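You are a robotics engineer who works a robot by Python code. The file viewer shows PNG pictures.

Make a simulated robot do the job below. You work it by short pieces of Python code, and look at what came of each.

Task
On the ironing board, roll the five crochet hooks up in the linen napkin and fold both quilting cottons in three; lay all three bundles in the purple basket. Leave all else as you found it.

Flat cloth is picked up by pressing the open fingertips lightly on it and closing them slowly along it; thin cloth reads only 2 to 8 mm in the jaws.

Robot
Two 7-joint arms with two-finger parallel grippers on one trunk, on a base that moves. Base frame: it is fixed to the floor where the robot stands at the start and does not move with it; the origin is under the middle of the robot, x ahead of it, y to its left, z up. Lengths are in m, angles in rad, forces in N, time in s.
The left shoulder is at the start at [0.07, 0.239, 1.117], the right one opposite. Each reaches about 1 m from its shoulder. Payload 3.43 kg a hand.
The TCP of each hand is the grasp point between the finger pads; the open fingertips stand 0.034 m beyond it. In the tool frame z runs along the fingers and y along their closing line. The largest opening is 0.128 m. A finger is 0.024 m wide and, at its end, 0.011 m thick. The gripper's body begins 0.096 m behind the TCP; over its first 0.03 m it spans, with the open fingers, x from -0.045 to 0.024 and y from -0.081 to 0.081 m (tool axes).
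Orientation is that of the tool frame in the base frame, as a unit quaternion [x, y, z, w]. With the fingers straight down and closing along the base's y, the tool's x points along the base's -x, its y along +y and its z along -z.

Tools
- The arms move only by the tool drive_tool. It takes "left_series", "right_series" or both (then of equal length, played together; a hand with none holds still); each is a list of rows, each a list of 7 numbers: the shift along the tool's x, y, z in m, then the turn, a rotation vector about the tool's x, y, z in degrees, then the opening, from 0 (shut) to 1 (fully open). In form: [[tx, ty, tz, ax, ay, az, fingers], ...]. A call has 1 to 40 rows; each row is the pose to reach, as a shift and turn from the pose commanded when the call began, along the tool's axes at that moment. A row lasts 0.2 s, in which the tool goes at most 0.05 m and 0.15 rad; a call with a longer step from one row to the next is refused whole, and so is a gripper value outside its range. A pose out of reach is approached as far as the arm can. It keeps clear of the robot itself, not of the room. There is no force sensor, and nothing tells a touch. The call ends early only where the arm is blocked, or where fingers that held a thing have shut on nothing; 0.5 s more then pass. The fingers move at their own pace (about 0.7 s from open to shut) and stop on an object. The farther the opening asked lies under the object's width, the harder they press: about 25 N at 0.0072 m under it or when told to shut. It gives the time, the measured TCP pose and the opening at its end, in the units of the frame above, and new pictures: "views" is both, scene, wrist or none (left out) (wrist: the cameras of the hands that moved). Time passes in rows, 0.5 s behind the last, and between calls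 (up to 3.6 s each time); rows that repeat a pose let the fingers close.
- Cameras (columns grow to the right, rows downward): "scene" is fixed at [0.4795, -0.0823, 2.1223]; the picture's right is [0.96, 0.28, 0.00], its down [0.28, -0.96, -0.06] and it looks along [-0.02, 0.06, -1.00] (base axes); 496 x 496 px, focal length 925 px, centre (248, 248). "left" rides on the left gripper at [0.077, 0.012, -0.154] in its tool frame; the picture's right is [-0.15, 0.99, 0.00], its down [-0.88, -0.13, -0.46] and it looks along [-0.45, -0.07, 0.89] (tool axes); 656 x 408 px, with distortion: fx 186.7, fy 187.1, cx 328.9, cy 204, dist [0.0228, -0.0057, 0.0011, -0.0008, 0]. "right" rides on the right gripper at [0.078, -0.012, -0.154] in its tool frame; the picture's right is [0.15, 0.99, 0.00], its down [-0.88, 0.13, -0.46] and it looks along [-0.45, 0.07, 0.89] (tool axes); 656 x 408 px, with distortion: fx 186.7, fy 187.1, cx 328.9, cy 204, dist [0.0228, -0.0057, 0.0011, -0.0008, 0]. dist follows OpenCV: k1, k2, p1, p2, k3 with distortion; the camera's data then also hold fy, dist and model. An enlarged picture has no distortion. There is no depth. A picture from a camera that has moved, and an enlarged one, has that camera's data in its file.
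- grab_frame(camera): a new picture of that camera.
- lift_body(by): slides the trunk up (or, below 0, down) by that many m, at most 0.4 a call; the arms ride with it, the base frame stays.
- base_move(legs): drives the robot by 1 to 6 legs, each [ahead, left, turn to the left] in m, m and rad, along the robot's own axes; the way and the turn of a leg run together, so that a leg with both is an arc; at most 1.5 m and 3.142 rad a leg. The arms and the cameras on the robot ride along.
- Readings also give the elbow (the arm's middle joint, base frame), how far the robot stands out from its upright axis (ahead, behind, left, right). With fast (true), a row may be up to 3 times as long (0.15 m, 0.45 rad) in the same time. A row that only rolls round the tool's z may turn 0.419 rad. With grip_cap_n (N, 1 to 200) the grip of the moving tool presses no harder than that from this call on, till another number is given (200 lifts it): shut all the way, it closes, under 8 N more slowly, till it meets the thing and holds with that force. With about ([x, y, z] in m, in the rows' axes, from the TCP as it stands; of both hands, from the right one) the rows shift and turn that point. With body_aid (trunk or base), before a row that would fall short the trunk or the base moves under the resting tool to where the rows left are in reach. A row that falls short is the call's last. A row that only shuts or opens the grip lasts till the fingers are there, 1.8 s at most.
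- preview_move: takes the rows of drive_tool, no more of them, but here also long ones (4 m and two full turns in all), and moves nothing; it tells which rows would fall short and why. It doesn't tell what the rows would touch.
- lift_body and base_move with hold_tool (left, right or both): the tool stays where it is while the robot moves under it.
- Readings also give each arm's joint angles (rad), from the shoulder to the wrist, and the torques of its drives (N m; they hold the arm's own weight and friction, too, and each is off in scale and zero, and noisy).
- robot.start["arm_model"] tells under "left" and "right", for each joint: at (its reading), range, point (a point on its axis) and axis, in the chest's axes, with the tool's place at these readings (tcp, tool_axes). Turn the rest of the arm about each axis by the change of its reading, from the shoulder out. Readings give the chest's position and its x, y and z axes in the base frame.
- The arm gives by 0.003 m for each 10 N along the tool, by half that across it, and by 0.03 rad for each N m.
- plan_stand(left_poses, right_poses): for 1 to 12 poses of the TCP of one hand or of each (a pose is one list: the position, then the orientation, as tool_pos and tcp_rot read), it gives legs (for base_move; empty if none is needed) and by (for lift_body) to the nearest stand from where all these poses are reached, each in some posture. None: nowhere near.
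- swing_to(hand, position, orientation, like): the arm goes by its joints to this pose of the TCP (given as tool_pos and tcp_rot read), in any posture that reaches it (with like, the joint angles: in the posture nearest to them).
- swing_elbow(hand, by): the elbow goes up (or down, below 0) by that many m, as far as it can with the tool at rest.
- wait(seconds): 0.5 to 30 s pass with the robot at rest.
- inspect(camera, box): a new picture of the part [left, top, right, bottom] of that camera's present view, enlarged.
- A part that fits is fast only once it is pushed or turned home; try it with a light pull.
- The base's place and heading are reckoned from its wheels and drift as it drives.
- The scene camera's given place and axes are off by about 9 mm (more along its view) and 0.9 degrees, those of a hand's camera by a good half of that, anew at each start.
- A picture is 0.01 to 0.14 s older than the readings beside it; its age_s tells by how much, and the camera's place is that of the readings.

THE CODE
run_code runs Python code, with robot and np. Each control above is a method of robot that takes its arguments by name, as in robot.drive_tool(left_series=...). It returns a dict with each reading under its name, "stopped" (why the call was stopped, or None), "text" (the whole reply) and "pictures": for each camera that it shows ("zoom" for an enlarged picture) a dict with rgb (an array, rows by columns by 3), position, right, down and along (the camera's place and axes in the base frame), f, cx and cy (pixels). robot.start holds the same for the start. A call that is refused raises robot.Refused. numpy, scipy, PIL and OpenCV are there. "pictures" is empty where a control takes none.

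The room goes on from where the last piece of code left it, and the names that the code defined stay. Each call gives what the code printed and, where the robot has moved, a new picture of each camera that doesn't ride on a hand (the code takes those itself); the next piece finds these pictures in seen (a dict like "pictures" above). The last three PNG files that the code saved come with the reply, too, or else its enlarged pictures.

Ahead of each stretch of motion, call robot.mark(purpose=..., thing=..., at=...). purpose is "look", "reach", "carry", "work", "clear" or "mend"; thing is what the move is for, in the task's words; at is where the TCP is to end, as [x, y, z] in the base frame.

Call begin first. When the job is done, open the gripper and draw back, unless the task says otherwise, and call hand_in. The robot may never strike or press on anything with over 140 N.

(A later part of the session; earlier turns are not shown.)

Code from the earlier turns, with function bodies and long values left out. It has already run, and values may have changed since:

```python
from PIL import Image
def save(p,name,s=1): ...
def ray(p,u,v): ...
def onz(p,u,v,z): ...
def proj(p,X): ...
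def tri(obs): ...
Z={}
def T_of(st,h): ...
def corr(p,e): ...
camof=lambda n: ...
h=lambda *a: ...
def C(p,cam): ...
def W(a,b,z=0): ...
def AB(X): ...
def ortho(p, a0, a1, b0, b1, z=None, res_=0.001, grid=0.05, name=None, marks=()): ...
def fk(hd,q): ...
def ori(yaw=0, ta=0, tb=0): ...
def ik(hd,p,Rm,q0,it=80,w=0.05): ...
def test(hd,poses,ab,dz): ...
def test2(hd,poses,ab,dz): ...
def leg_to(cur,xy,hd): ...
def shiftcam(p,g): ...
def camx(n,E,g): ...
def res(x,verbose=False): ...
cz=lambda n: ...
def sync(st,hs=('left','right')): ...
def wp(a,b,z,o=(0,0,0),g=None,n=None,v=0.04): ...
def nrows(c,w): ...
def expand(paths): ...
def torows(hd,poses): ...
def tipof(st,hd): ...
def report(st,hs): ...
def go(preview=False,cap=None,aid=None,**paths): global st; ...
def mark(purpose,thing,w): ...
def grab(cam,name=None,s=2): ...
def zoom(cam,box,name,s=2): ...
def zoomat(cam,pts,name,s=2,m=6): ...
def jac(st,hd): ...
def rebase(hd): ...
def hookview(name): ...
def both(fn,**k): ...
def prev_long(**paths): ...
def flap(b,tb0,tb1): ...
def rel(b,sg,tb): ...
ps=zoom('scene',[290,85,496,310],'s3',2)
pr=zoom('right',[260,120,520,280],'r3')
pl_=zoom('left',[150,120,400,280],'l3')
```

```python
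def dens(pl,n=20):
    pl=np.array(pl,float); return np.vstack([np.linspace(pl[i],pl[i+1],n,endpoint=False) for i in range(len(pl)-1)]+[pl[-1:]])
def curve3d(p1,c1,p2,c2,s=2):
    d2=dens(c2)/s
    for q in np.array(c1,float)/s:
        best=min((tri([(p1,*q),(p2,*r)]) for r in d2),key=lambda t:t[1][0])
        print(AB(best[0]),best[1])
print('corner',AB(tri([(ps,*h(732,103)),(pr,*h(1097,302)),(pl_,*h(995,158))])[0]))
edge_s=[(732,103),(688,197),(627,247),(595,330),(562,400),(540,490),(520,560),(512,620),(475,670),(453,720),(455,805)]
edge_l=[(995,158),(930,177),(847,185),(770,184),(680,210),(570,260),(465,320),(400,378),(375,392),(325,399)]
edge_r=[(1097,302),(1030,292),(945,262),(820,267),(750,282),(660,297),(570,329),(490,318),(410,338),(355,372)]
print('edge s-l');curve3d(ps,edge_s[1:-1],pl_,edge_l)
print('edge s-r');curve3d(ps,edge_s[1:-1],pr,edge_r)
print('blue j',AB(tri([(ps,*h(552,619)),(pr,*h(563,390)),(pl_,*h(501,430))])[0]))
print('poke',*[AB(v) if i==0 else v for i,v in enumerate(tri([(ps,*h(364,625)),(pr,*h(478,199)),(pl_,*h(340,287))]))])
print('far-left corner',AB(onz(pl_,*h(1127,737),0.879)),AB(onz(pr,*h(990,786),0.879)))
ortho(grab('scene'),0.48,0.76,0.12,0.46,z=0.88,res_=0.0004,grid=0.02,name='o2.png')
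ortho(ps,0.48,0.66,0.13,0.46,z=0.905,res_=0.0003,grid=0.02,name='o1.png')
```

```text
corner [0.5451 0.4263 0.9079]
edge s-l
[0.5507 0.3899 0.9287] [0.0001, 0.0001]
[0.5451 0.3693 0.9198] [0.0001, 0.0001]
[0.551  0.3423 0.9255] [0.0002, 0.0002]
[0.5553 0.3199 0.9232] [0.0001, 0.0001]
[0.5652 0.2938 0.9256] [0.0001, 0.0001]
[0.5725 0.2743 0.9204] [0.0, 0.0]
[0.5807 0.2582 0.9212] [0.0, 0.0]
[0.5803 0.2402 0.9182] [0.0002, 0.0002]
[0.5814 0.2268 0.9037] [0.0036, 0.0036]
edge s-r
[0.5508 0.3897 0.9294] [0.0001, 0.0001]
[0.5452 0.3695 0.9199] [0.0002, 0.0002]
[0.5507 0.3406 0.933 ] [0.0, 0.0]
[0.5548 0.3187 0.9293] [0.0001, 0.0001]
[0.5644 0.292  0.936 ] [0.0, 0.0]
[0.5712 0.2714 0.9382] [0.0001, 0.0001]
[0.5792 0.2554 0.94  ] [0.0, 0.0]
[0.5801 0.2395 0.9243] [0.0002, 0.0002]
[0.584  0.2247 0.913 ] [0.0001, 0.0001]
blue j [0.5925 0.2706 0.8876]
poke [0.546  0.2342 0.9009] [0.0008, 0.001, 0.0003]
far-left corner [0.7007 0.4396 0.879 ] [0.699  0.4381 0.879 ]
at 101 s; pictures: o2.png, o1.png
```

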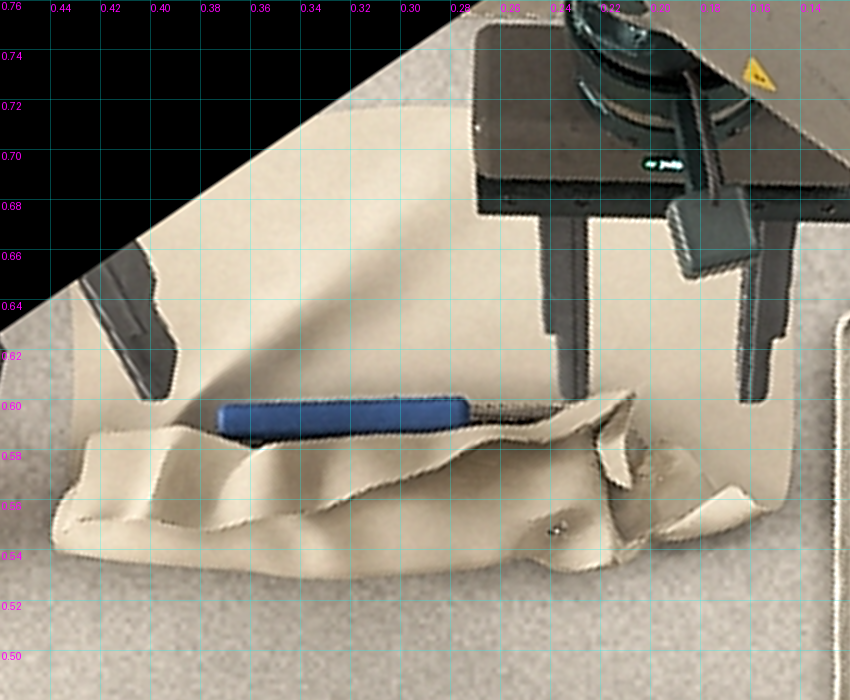

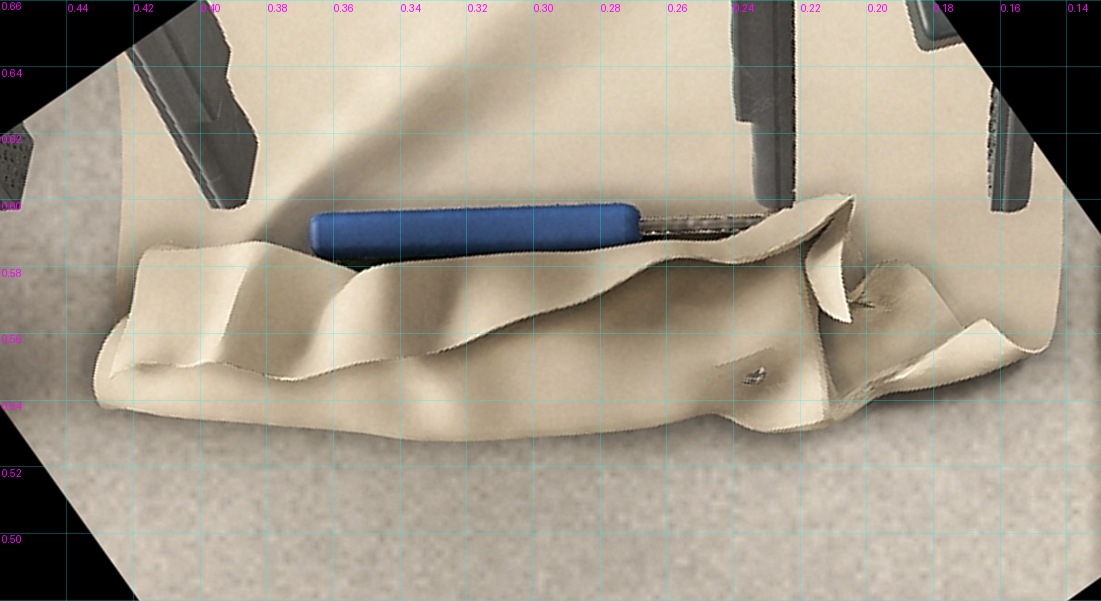

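```python
o=(-90,0,0)
Lp=[wp(0.585,0.36,0.965,(-45,-14,0),g=0.084),wp(0.565,0.316,0.945,o),wp(0.564,0.316,0.8845,o,v=0.025)]
Rp=[wp(0.61,0.14,0.965,(0,-25,6)),wp(0.61,0.135,0.965,(0,-25,6)),wp(0.61,0.135,0.965,(0,-25,6))]
mark('reach','linen napkin with the hooks',Lp[-1])
go(left=Lp,right=Rp)
mark('work','linen napkin with the hooks (snug the pile)',wp(0.559,0.316,0.8845,o))
go(left=[wp(0.559,0.316,0.8845,o,g=0.041,n=7),wp(0.559,0.316,0.8845,o,n=1)])
pr=zoom('right',[300,120,600,300],'r3'); pl_=zoom('left',[220,40,440,270],'l3')
```

```text
left tip [0.5643 0.3146 0.8849] err [ 0.131  -1.4305  0.4   ] mm rot [-0.1 -0.3 -0.2] gap 0.0842 
   q [1.648, 0.515, -1.559, 1.892, 1.641, -1.595, -0.192] tau [24.13, -1.52, 6.5, 0.8, 0.21, -0.15, 0.05]
right tip [0.61   0.1347 0.9651] err [ 0.0548 -0.2746  0.0543] mm rot [0.1 0.  0. ] gap 0.0553 
   q [1.791, 0.326, -1.712, 1.222, -0.949, 1.773, -2.244] tau [30.32, -0.48, 10.69, -2.85, 0.61, 0.48, 0.04]
stopped None clock 104.8 chest z 1.116
left tip [0.5594 0.3148 0.8851] err [ 0.4384 -1.1485  0.6   ] mm rot [-0.1  0.1 -0.2] gap 0.0422 
   q [1.648, 0.518, -1.557, 1.904, 1.648, -1.597, -0.183] tau [23.46, -0.48, 6.53, 1.04, -0.25, 0.06, 0.17]
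stopped None clock 107.0 chest z 1.116
at 109 s; pictures: scene, r3.png, l3.png
```

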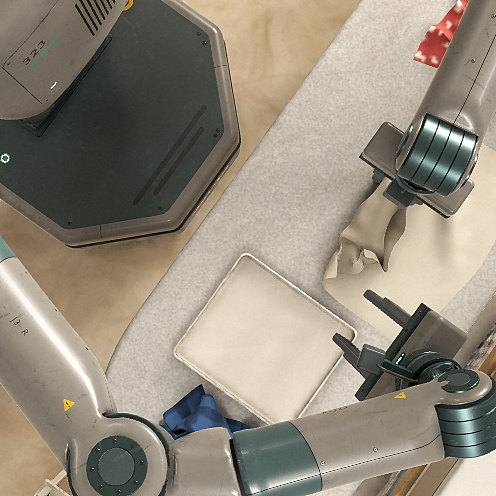

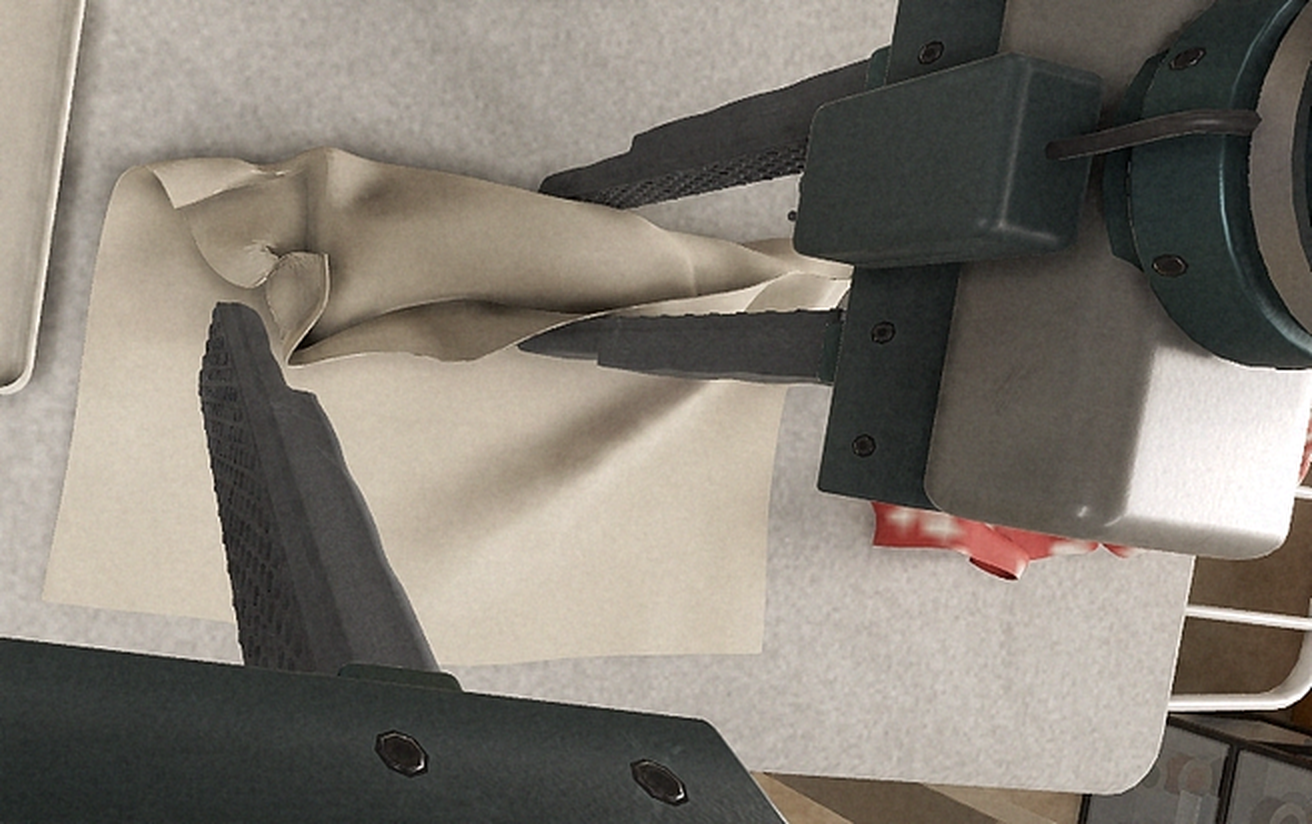

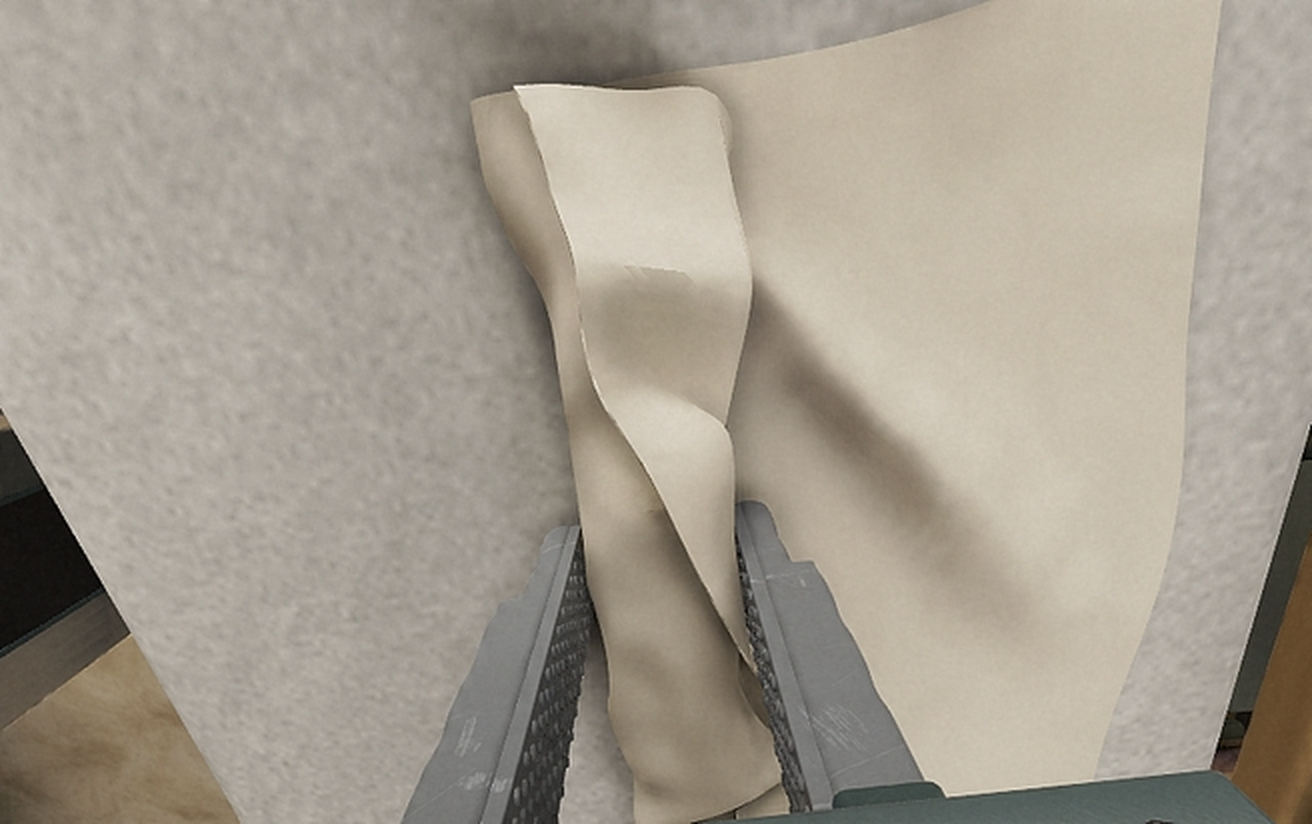

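```python
o=(-90,0,0)
Lp=[wp(0.567,0.316,0.885,o,g=0.070,n=2),wp(0.567,0.318,0.900,o,n=1),wp(0.567,0.338,0.914,o,n=2),wp(0.625,0.338,0.914,o,n=5),wp(0.637,0.338,0.904,o,n=1),wp(0.640,0.338,0.892,o,n=2),wp(0.655,0.345,0.895,o,n=1),wp(0.675,0.385,0.925,o,g=0.052,n=2)]
mark('work','linen napkin (smooth the flap down)',Lp[5])
go(left=Lp)
pr=zoom('right',[300,120,600,300],'r3'); pl_=zoom('left',[100,40,440,290],'l3');ps=zoom('scene',[290,85,496,310],'s3',2)
```

```text
left tip [0.6751 0.3834 0.9257] err [ 0.11   -1.6314  0.7   ] mm rot [ 0.  -0.  -0.2] gap 0.0516 
   q [1.693, 0.531, -1.545, 1.51, 1.667, -1.662, -0.586] tau [27.2, -1.09, 6.6, 1.34, 0.09, 0.09, 0.08]
stopped None clock 113.3 chest z 1.1162
at 113 s; pictures: scene, r3.png, l3.png, s3.png
```

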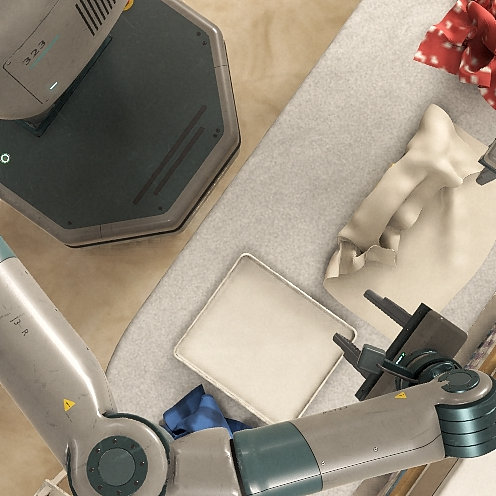

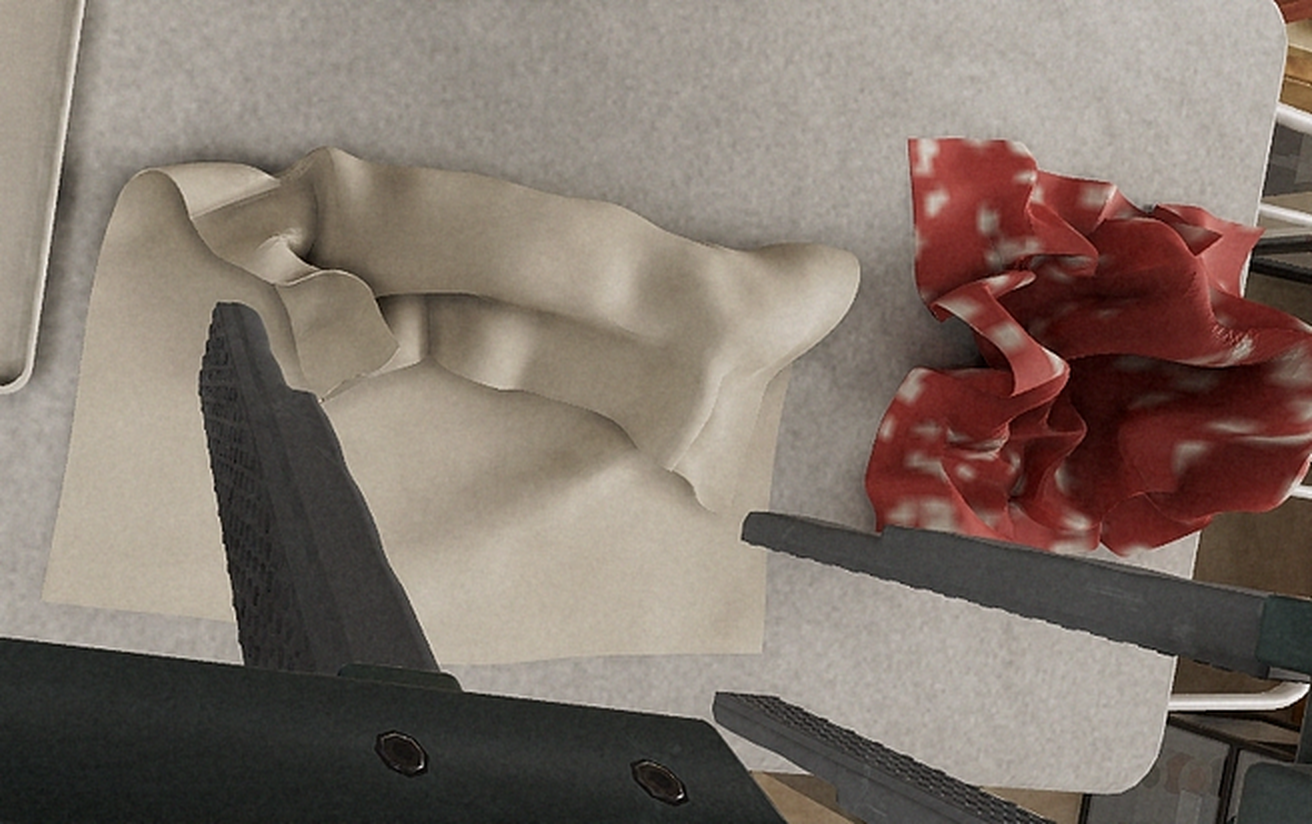

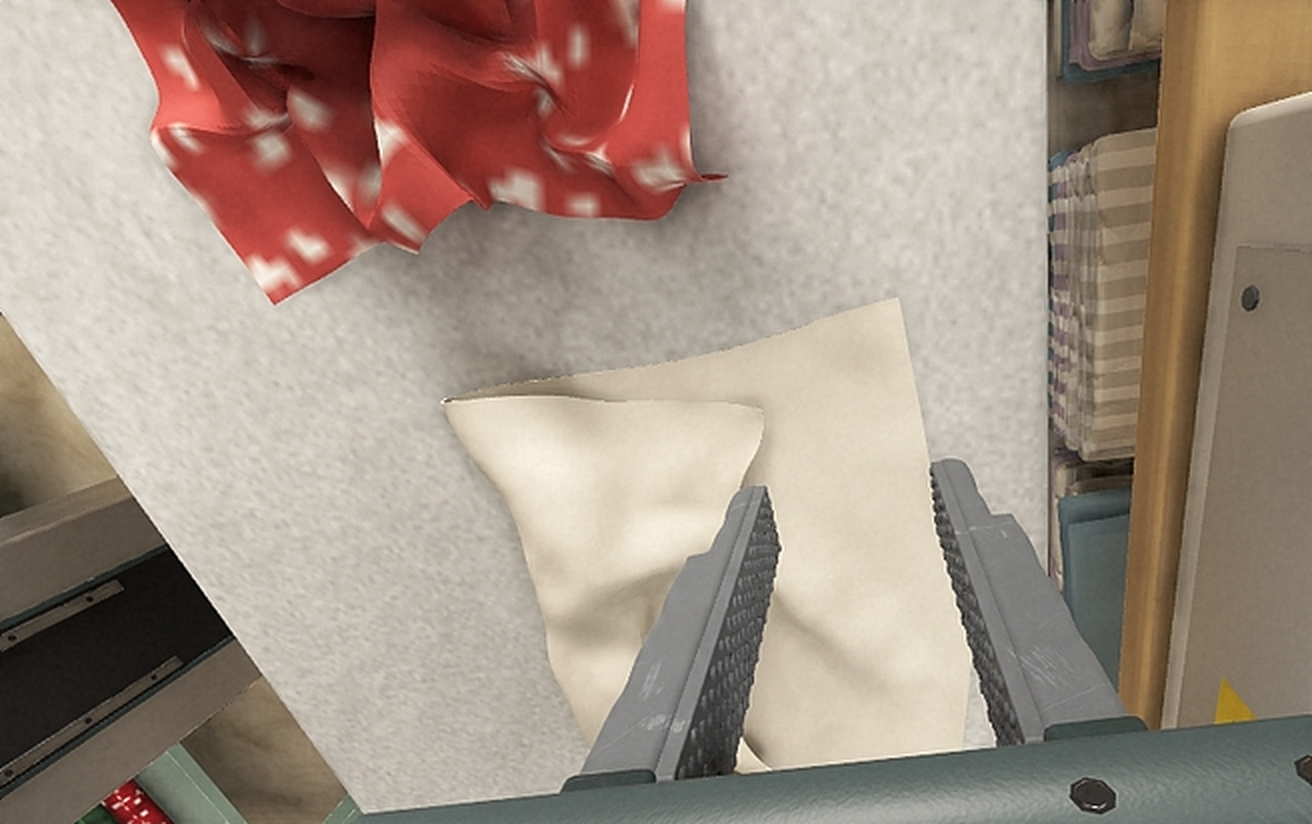

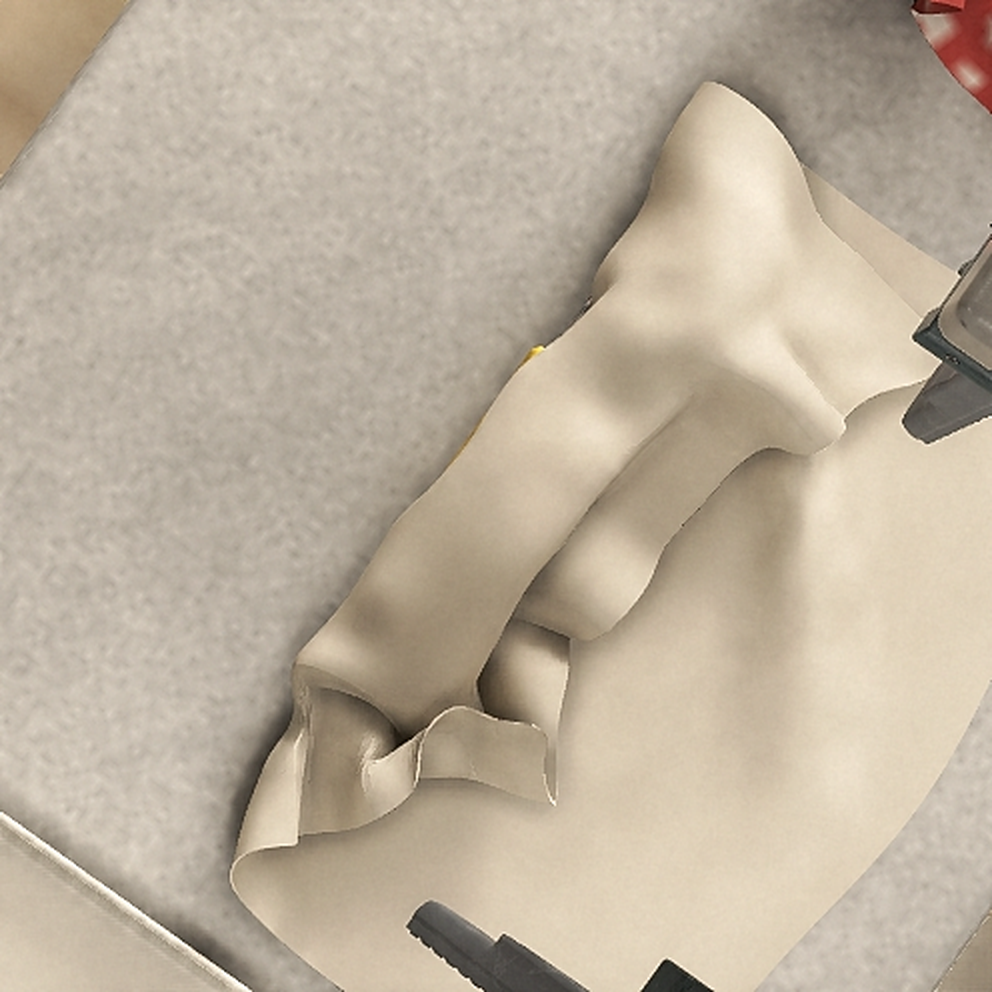

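```python
ps2=zoom('scene',[360,125,440,205],'s2',2)
ps=grab('scene');
Image.fromarray(np.hstack([np.array(ortho(q,0.50,0.76,0.12,0.46,z=0.88,res_=0.0005,grid=0.02)) for q in (ps,pr)])).save('o1.png')
print(AB(onz(pl_,*h(898,298),0.879)),AB(onz(pl_,*h(928,450),0.879)),AB(onz(pl_,*h(968,680),0.879)))
print(AB(onz(pr,*h(42,599),0.879)),AB(onz(pr,*h(232,622),0.879)),AB(onz(pr,*h(450,665),0.879)))
```

```text
[0.7008 0.4385 0.879 ] [0.706  0.3817 0.879 ] [0.7142 0.2654 0.879 ]
[0.7039 0.1405 0.879 ] [0.7062 0.2106 0.879 ] [0.7156 0.2997 0.879 ]
at 113 s; pictures: s2.png, o1.png
```

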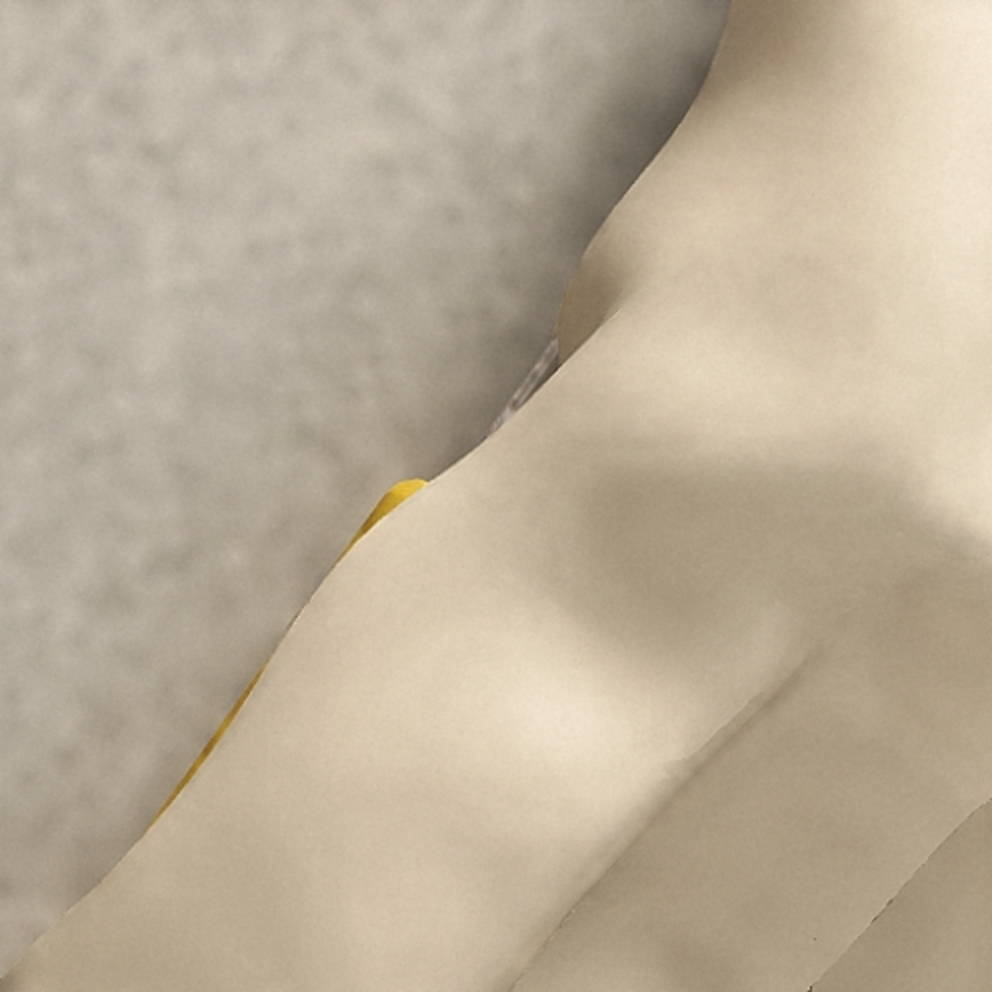

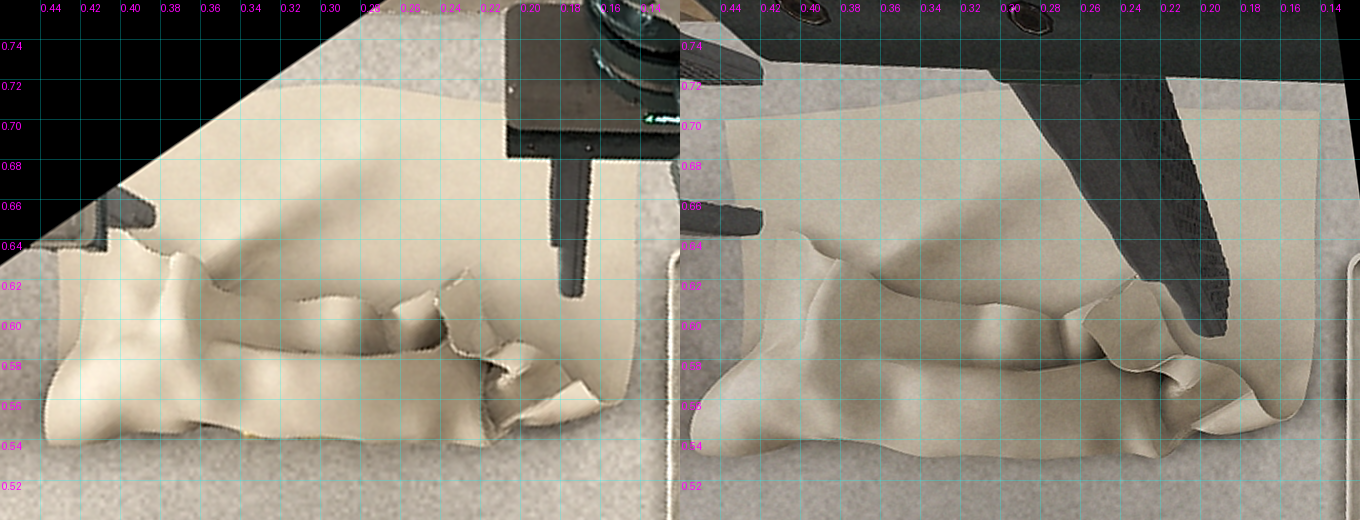

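```python
o=(-90,0,0)
def pin(b): return [wp(0.6745,b,0.884,o,n=1),wp(0.6745,b,0.8788,o,n=1),wp(0.6745,b,0.8788,o,n=1),wp(0.652,b,0.8788,o,g=0.0,n=8),wp(0.652,b,0.8788,o,n=1)]
Lp=[wp(0.6745,0.386,0.915,o,g=0.049),wp(0.6745,0.386,0.895,o)]+pin(0.386)
Rp=[wp(0.665,0.185,0.93,(-75,-4,0),g=0.049),wp(0.6745,0.20,0.895,o)]+pin(0.20)
def tail(b): return [wp(a,b,z,(-90,t,0),v=0.025) for a,z,t in [(0.650,0.892,2),(0.643,0.909,7),(0.626,0.931,15),(0.602,0.944,23),(0.578,0.946,31),(0.558,0.939,38),(0.547,0.926,42)]]
prev_long(left=Lp+tail(0.386),right=Rp+tail(0.20))
mark('reach','linen napkin (far edge)',Rp[-1])
go(left=Lp,right=Rp)
pr=zoom('right',[220,100,440,260],'r3'); pl_=zoom('left',[200,100,440,280],'l3')
```

```text
left hand would fall short: row 14 (row 14: joint 4 at its end (1 is at the shoulder); short by 0.009 m and 0.035 rad; the last pose is in reach with the trunk moved by -0.1 m; with body_aid the robot looks for a place from which the rows are in reach)
left tip [0.6534 0.3848 0.8809] err [ 1.3558 -1.2262  2.1   ] mm rot [ 0.1 -0.1 -0.2] gap 0.0 
   q [1.632, 0.569, -1.569, 1.616, 1.618, -1.602, -0.524] tau [23.18, -1.21, 5.7, 1.73, 0.75, -0.24, 0.11]
right tip [0.6539 0.1995 0.8807] err [ 1.4132 -0.4212  1.9   ] mm rot [-0.4 -0.7 -0.5] gap 0.0064 
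   q [1.937, 0.188, -2.061, 1.466, -1.159, 1.215, -0.45] tau [25.7, 0.41, 8.61, -3.04, 0.74, 0.63, 0.07]
stopped None clock 118.4 chest z 1.1177
at 121 s; pictures: scene, r3.png, l3.png
```

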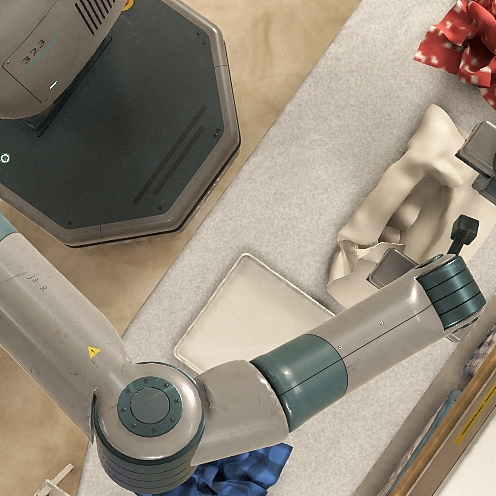

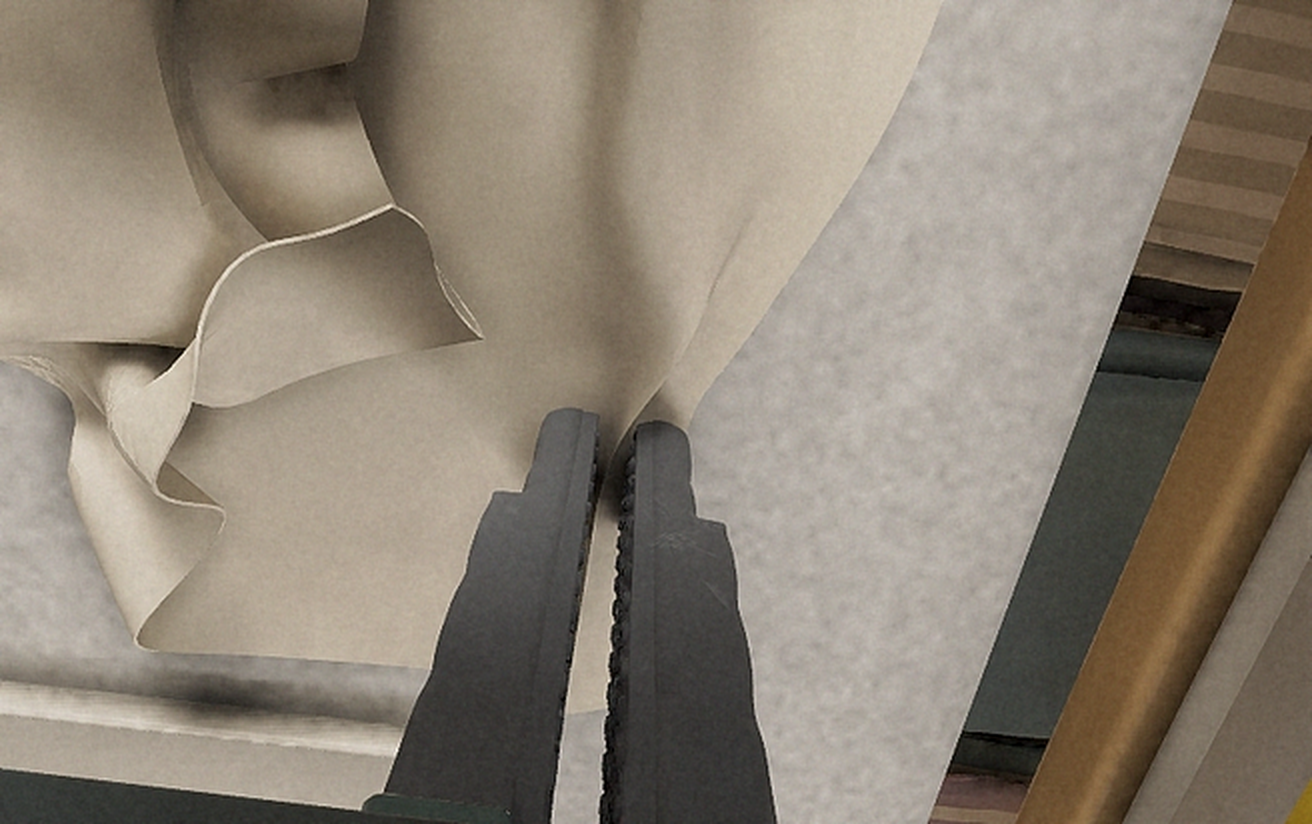

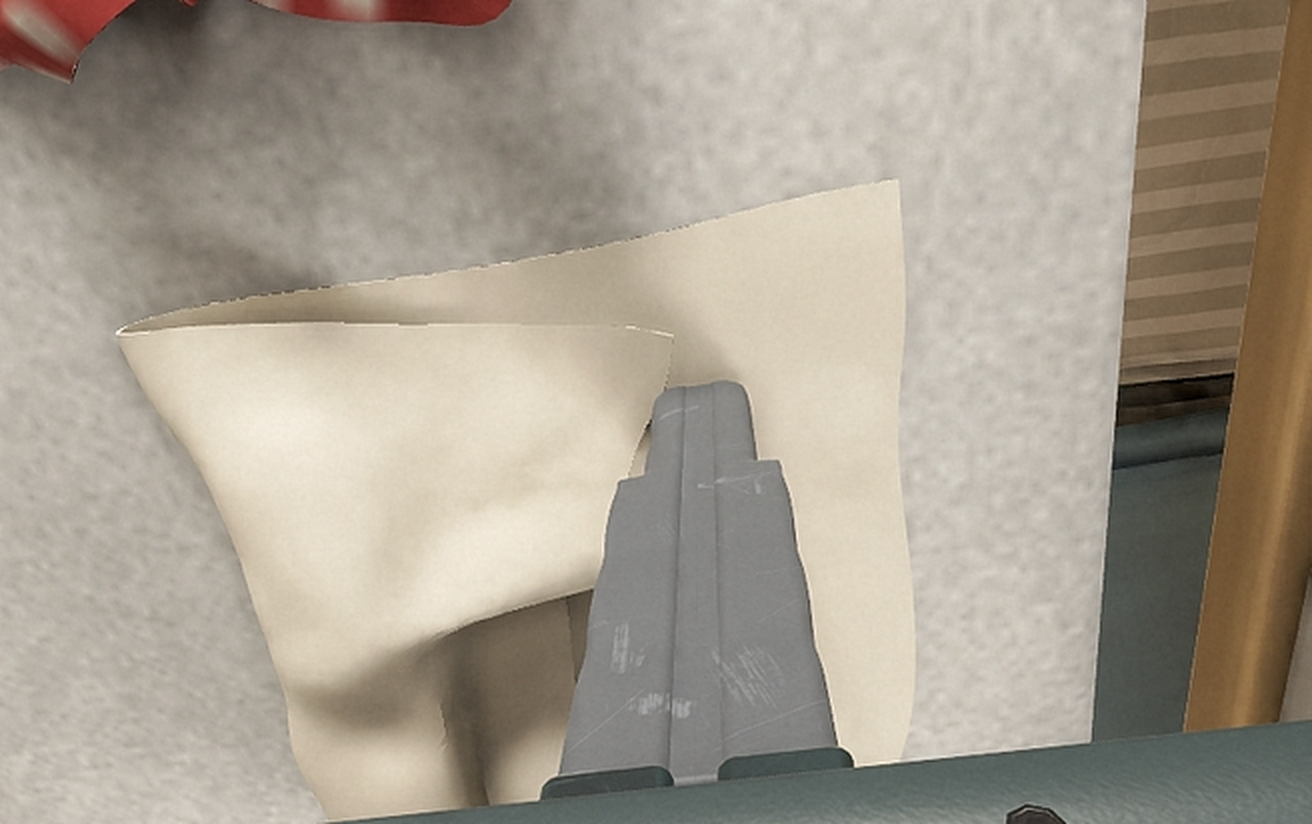

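```python
for uv in [(898,180),(903,380),(910,560),(915,680),(673,337),(648,425),(590,590)]: print(uv,AB(onz(pl_,*h(*uv),0.879)))
```

```text
(898, 180) [0.7018 0.4341 0.879 ]
(903, 380) [0.701  0.3898 0.879 ]
(910, 560) [0.7006 0.3403 0.879 ]
(915, 680) [0.7004 0.3005 0.879 ]
(673, 337) [0.6503 0.4079 0.879 ]
(648, 425) [0.641  0.3875 0.879 ]
(590, 590) [0.6176 0.3434 0.879 ]
at 121 s; pictures: none, as the robot has not moved
```

```python
o=(-90,-0.6,0); b=0.375
Lp=[wp(0.655,0.384,0.889,o,g=0.01,n=1),wp(0.673,b,0.890,o,g=0.044,n=2),wp(0.673,b,0.884,o,n=1),wp(0.673,b,0.8778,o,n=1),wp(0.673,b,0.8778,o,n=1),wp(0.663,b,0.8778,o,g=0.0,n=8),wp(0.663,b,0.8778,o,n=1)]
mark('mend','linen napkin (far edge)',Lp[-1])
go(left=Lp)
pl_=zoom('left',[200,100,440,280],'l3')
```

```text
left tip [0.6647 0.3738 0.8807] err [ 1.2881 -1.0716  2.9019] mm rot [-0.5 -0.6 -0.1] gap 0.0 
   q [1.623, 0.536, -1.557, 1.566, 1.613, -1.606, -0.538] tau [23.52, -0.45, 5.72, 1.87, 0.74, -0.31, 0.12]
stopped None clock 124.2 chest z 1.1177
at 125 s; pictures: scene, l3.png
```

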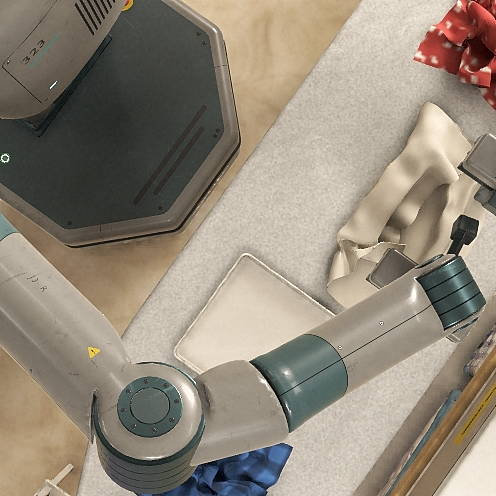

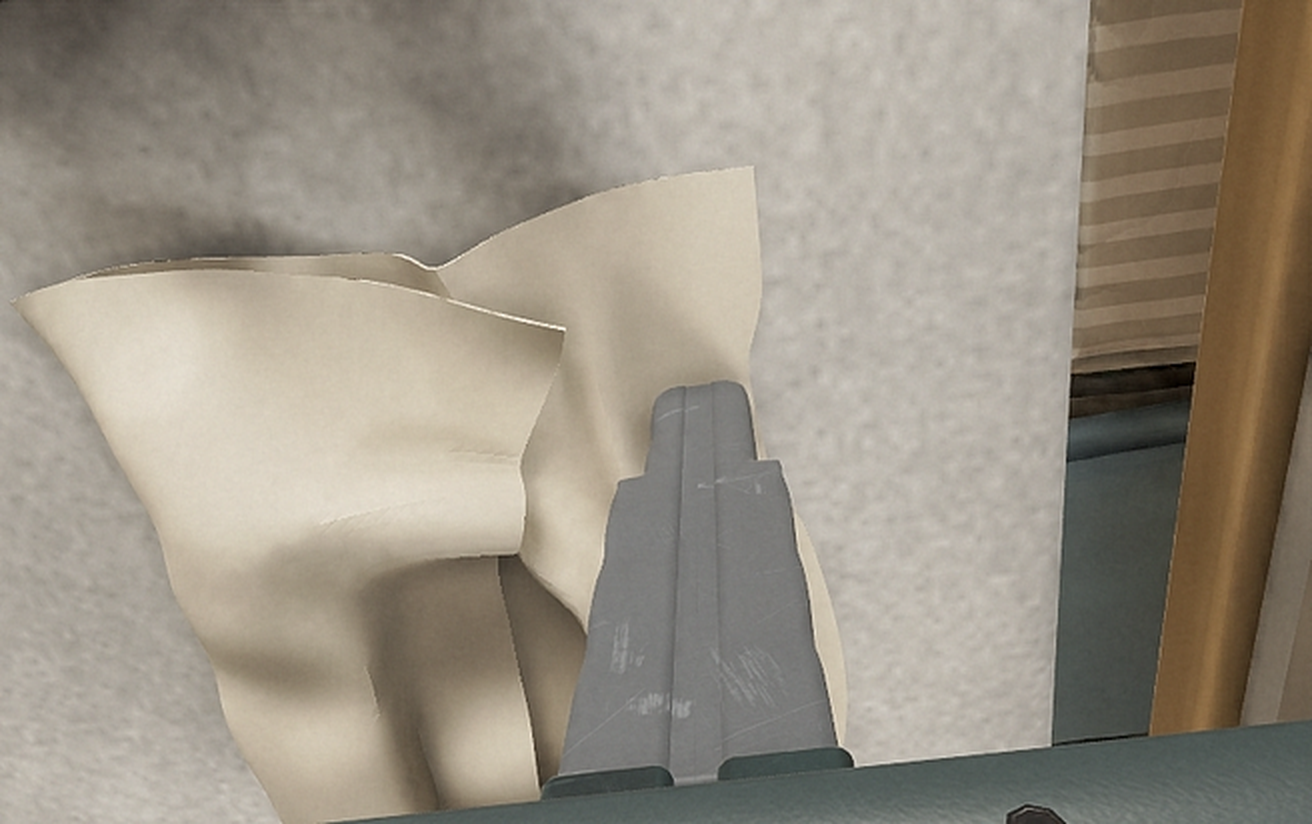

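```python
ps=zoom('scene',[380,90,496,270],'s3',2); pr=grab('right','r3'); pl2=zoom('left',[220,150,380,290],'l2')
ortho(ps,0.52,0.72,0.22,0.46,z=0.89,res_=0.0003,grid=0.02,name='o1.png')
```

```text
at 125 s; pictures: r3.png, l2.png, o1.png
```

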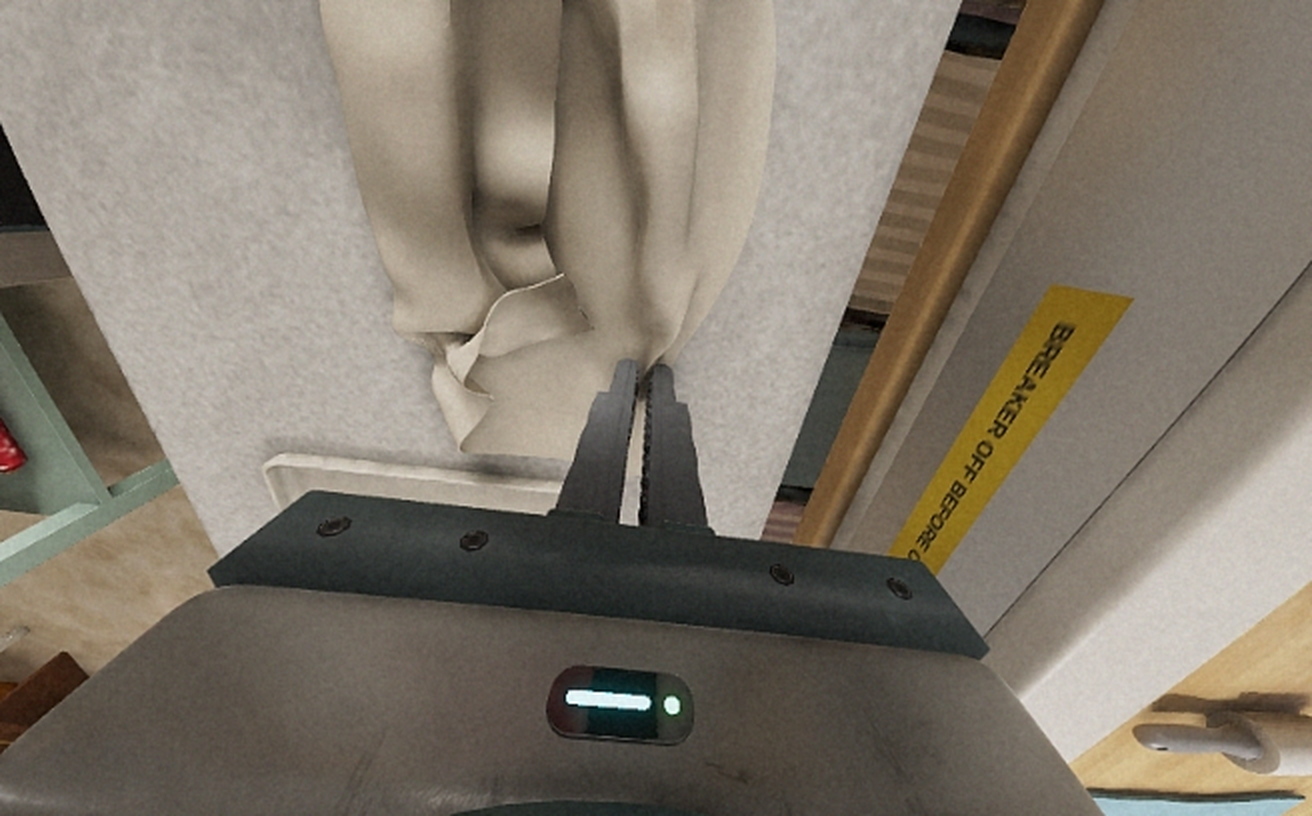

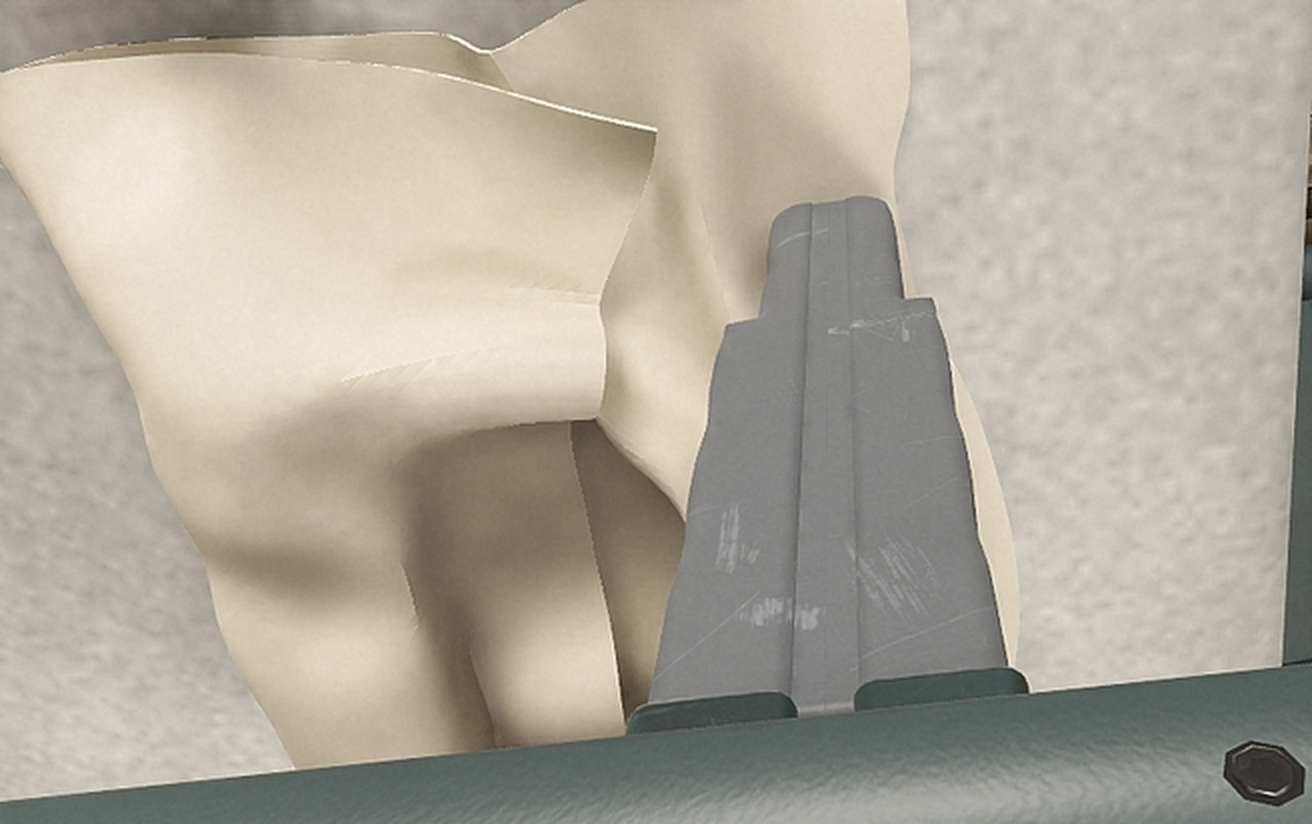

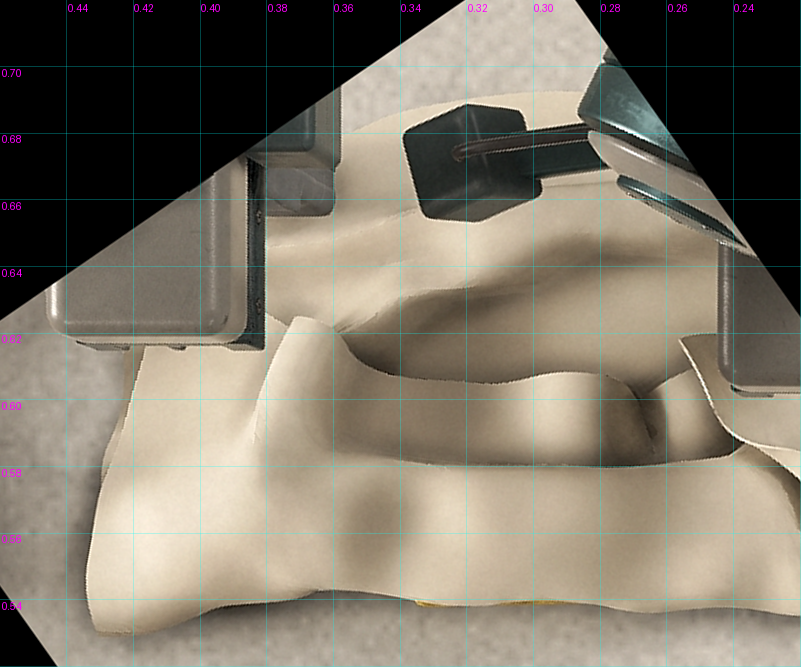

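```python
Rp=[wp(a,0.203,z,(-90,t,0),v=0.02) for a,z,t in [(0.650,0.892,2),(0.643,0.909,6),(0.626,0.931,12),(0.606,0.943,18)]]
Lp=[wp(0.665,0.375,0.895,(-90,0,0),g=0.012),wp(0.67,0.378,0.915,(-90,0,0),g=0.03),wp(0.672,0.38,0.935,(-90,0,0),g=0.05),wp(0.672,0.38,0.945,(-90,0,0),g=0.06)]
mark('work','linen napkin (raise the tail)',Rp[-1])
go(left=Lp,right=Rp)
ps=zoom('scene',[320,90,496,310],'s3',2); pr=grab('right','r3'); pl_=zoom('left',[200,130,420,290],'l3')
```

```text
left tip [0.6726 0.3789 0.9453] err [ 0.57   -0.9901  0.3   ] mm rot [-0.3 -0.  -0.1] gap 0.0601 
   q [1.716, 0.522, -1.529, 1.504, 1.686, -1.688, -0.576] tau [28.1, -0.85, 7.0, 1.0, 0.05, -0.03, 0.1]
right tip [0.6064 0.2026 0.9423] err [ 0.449  -0.3621 -0.6359] mm rot [ 0.   0.1 -0.3] gap 0.0019 
   q [2.185, 0.22, -2.112, 1.892, -1.415, 1.042, -0.021] tau [25.24, 0.15, 10.08, -5.55, -0.05, 0.28, 0.17]
stopped None clock 126.5 chest z 1.1165
at 129 s; pictures: scene, s3.png, r3.png, l3.png
```

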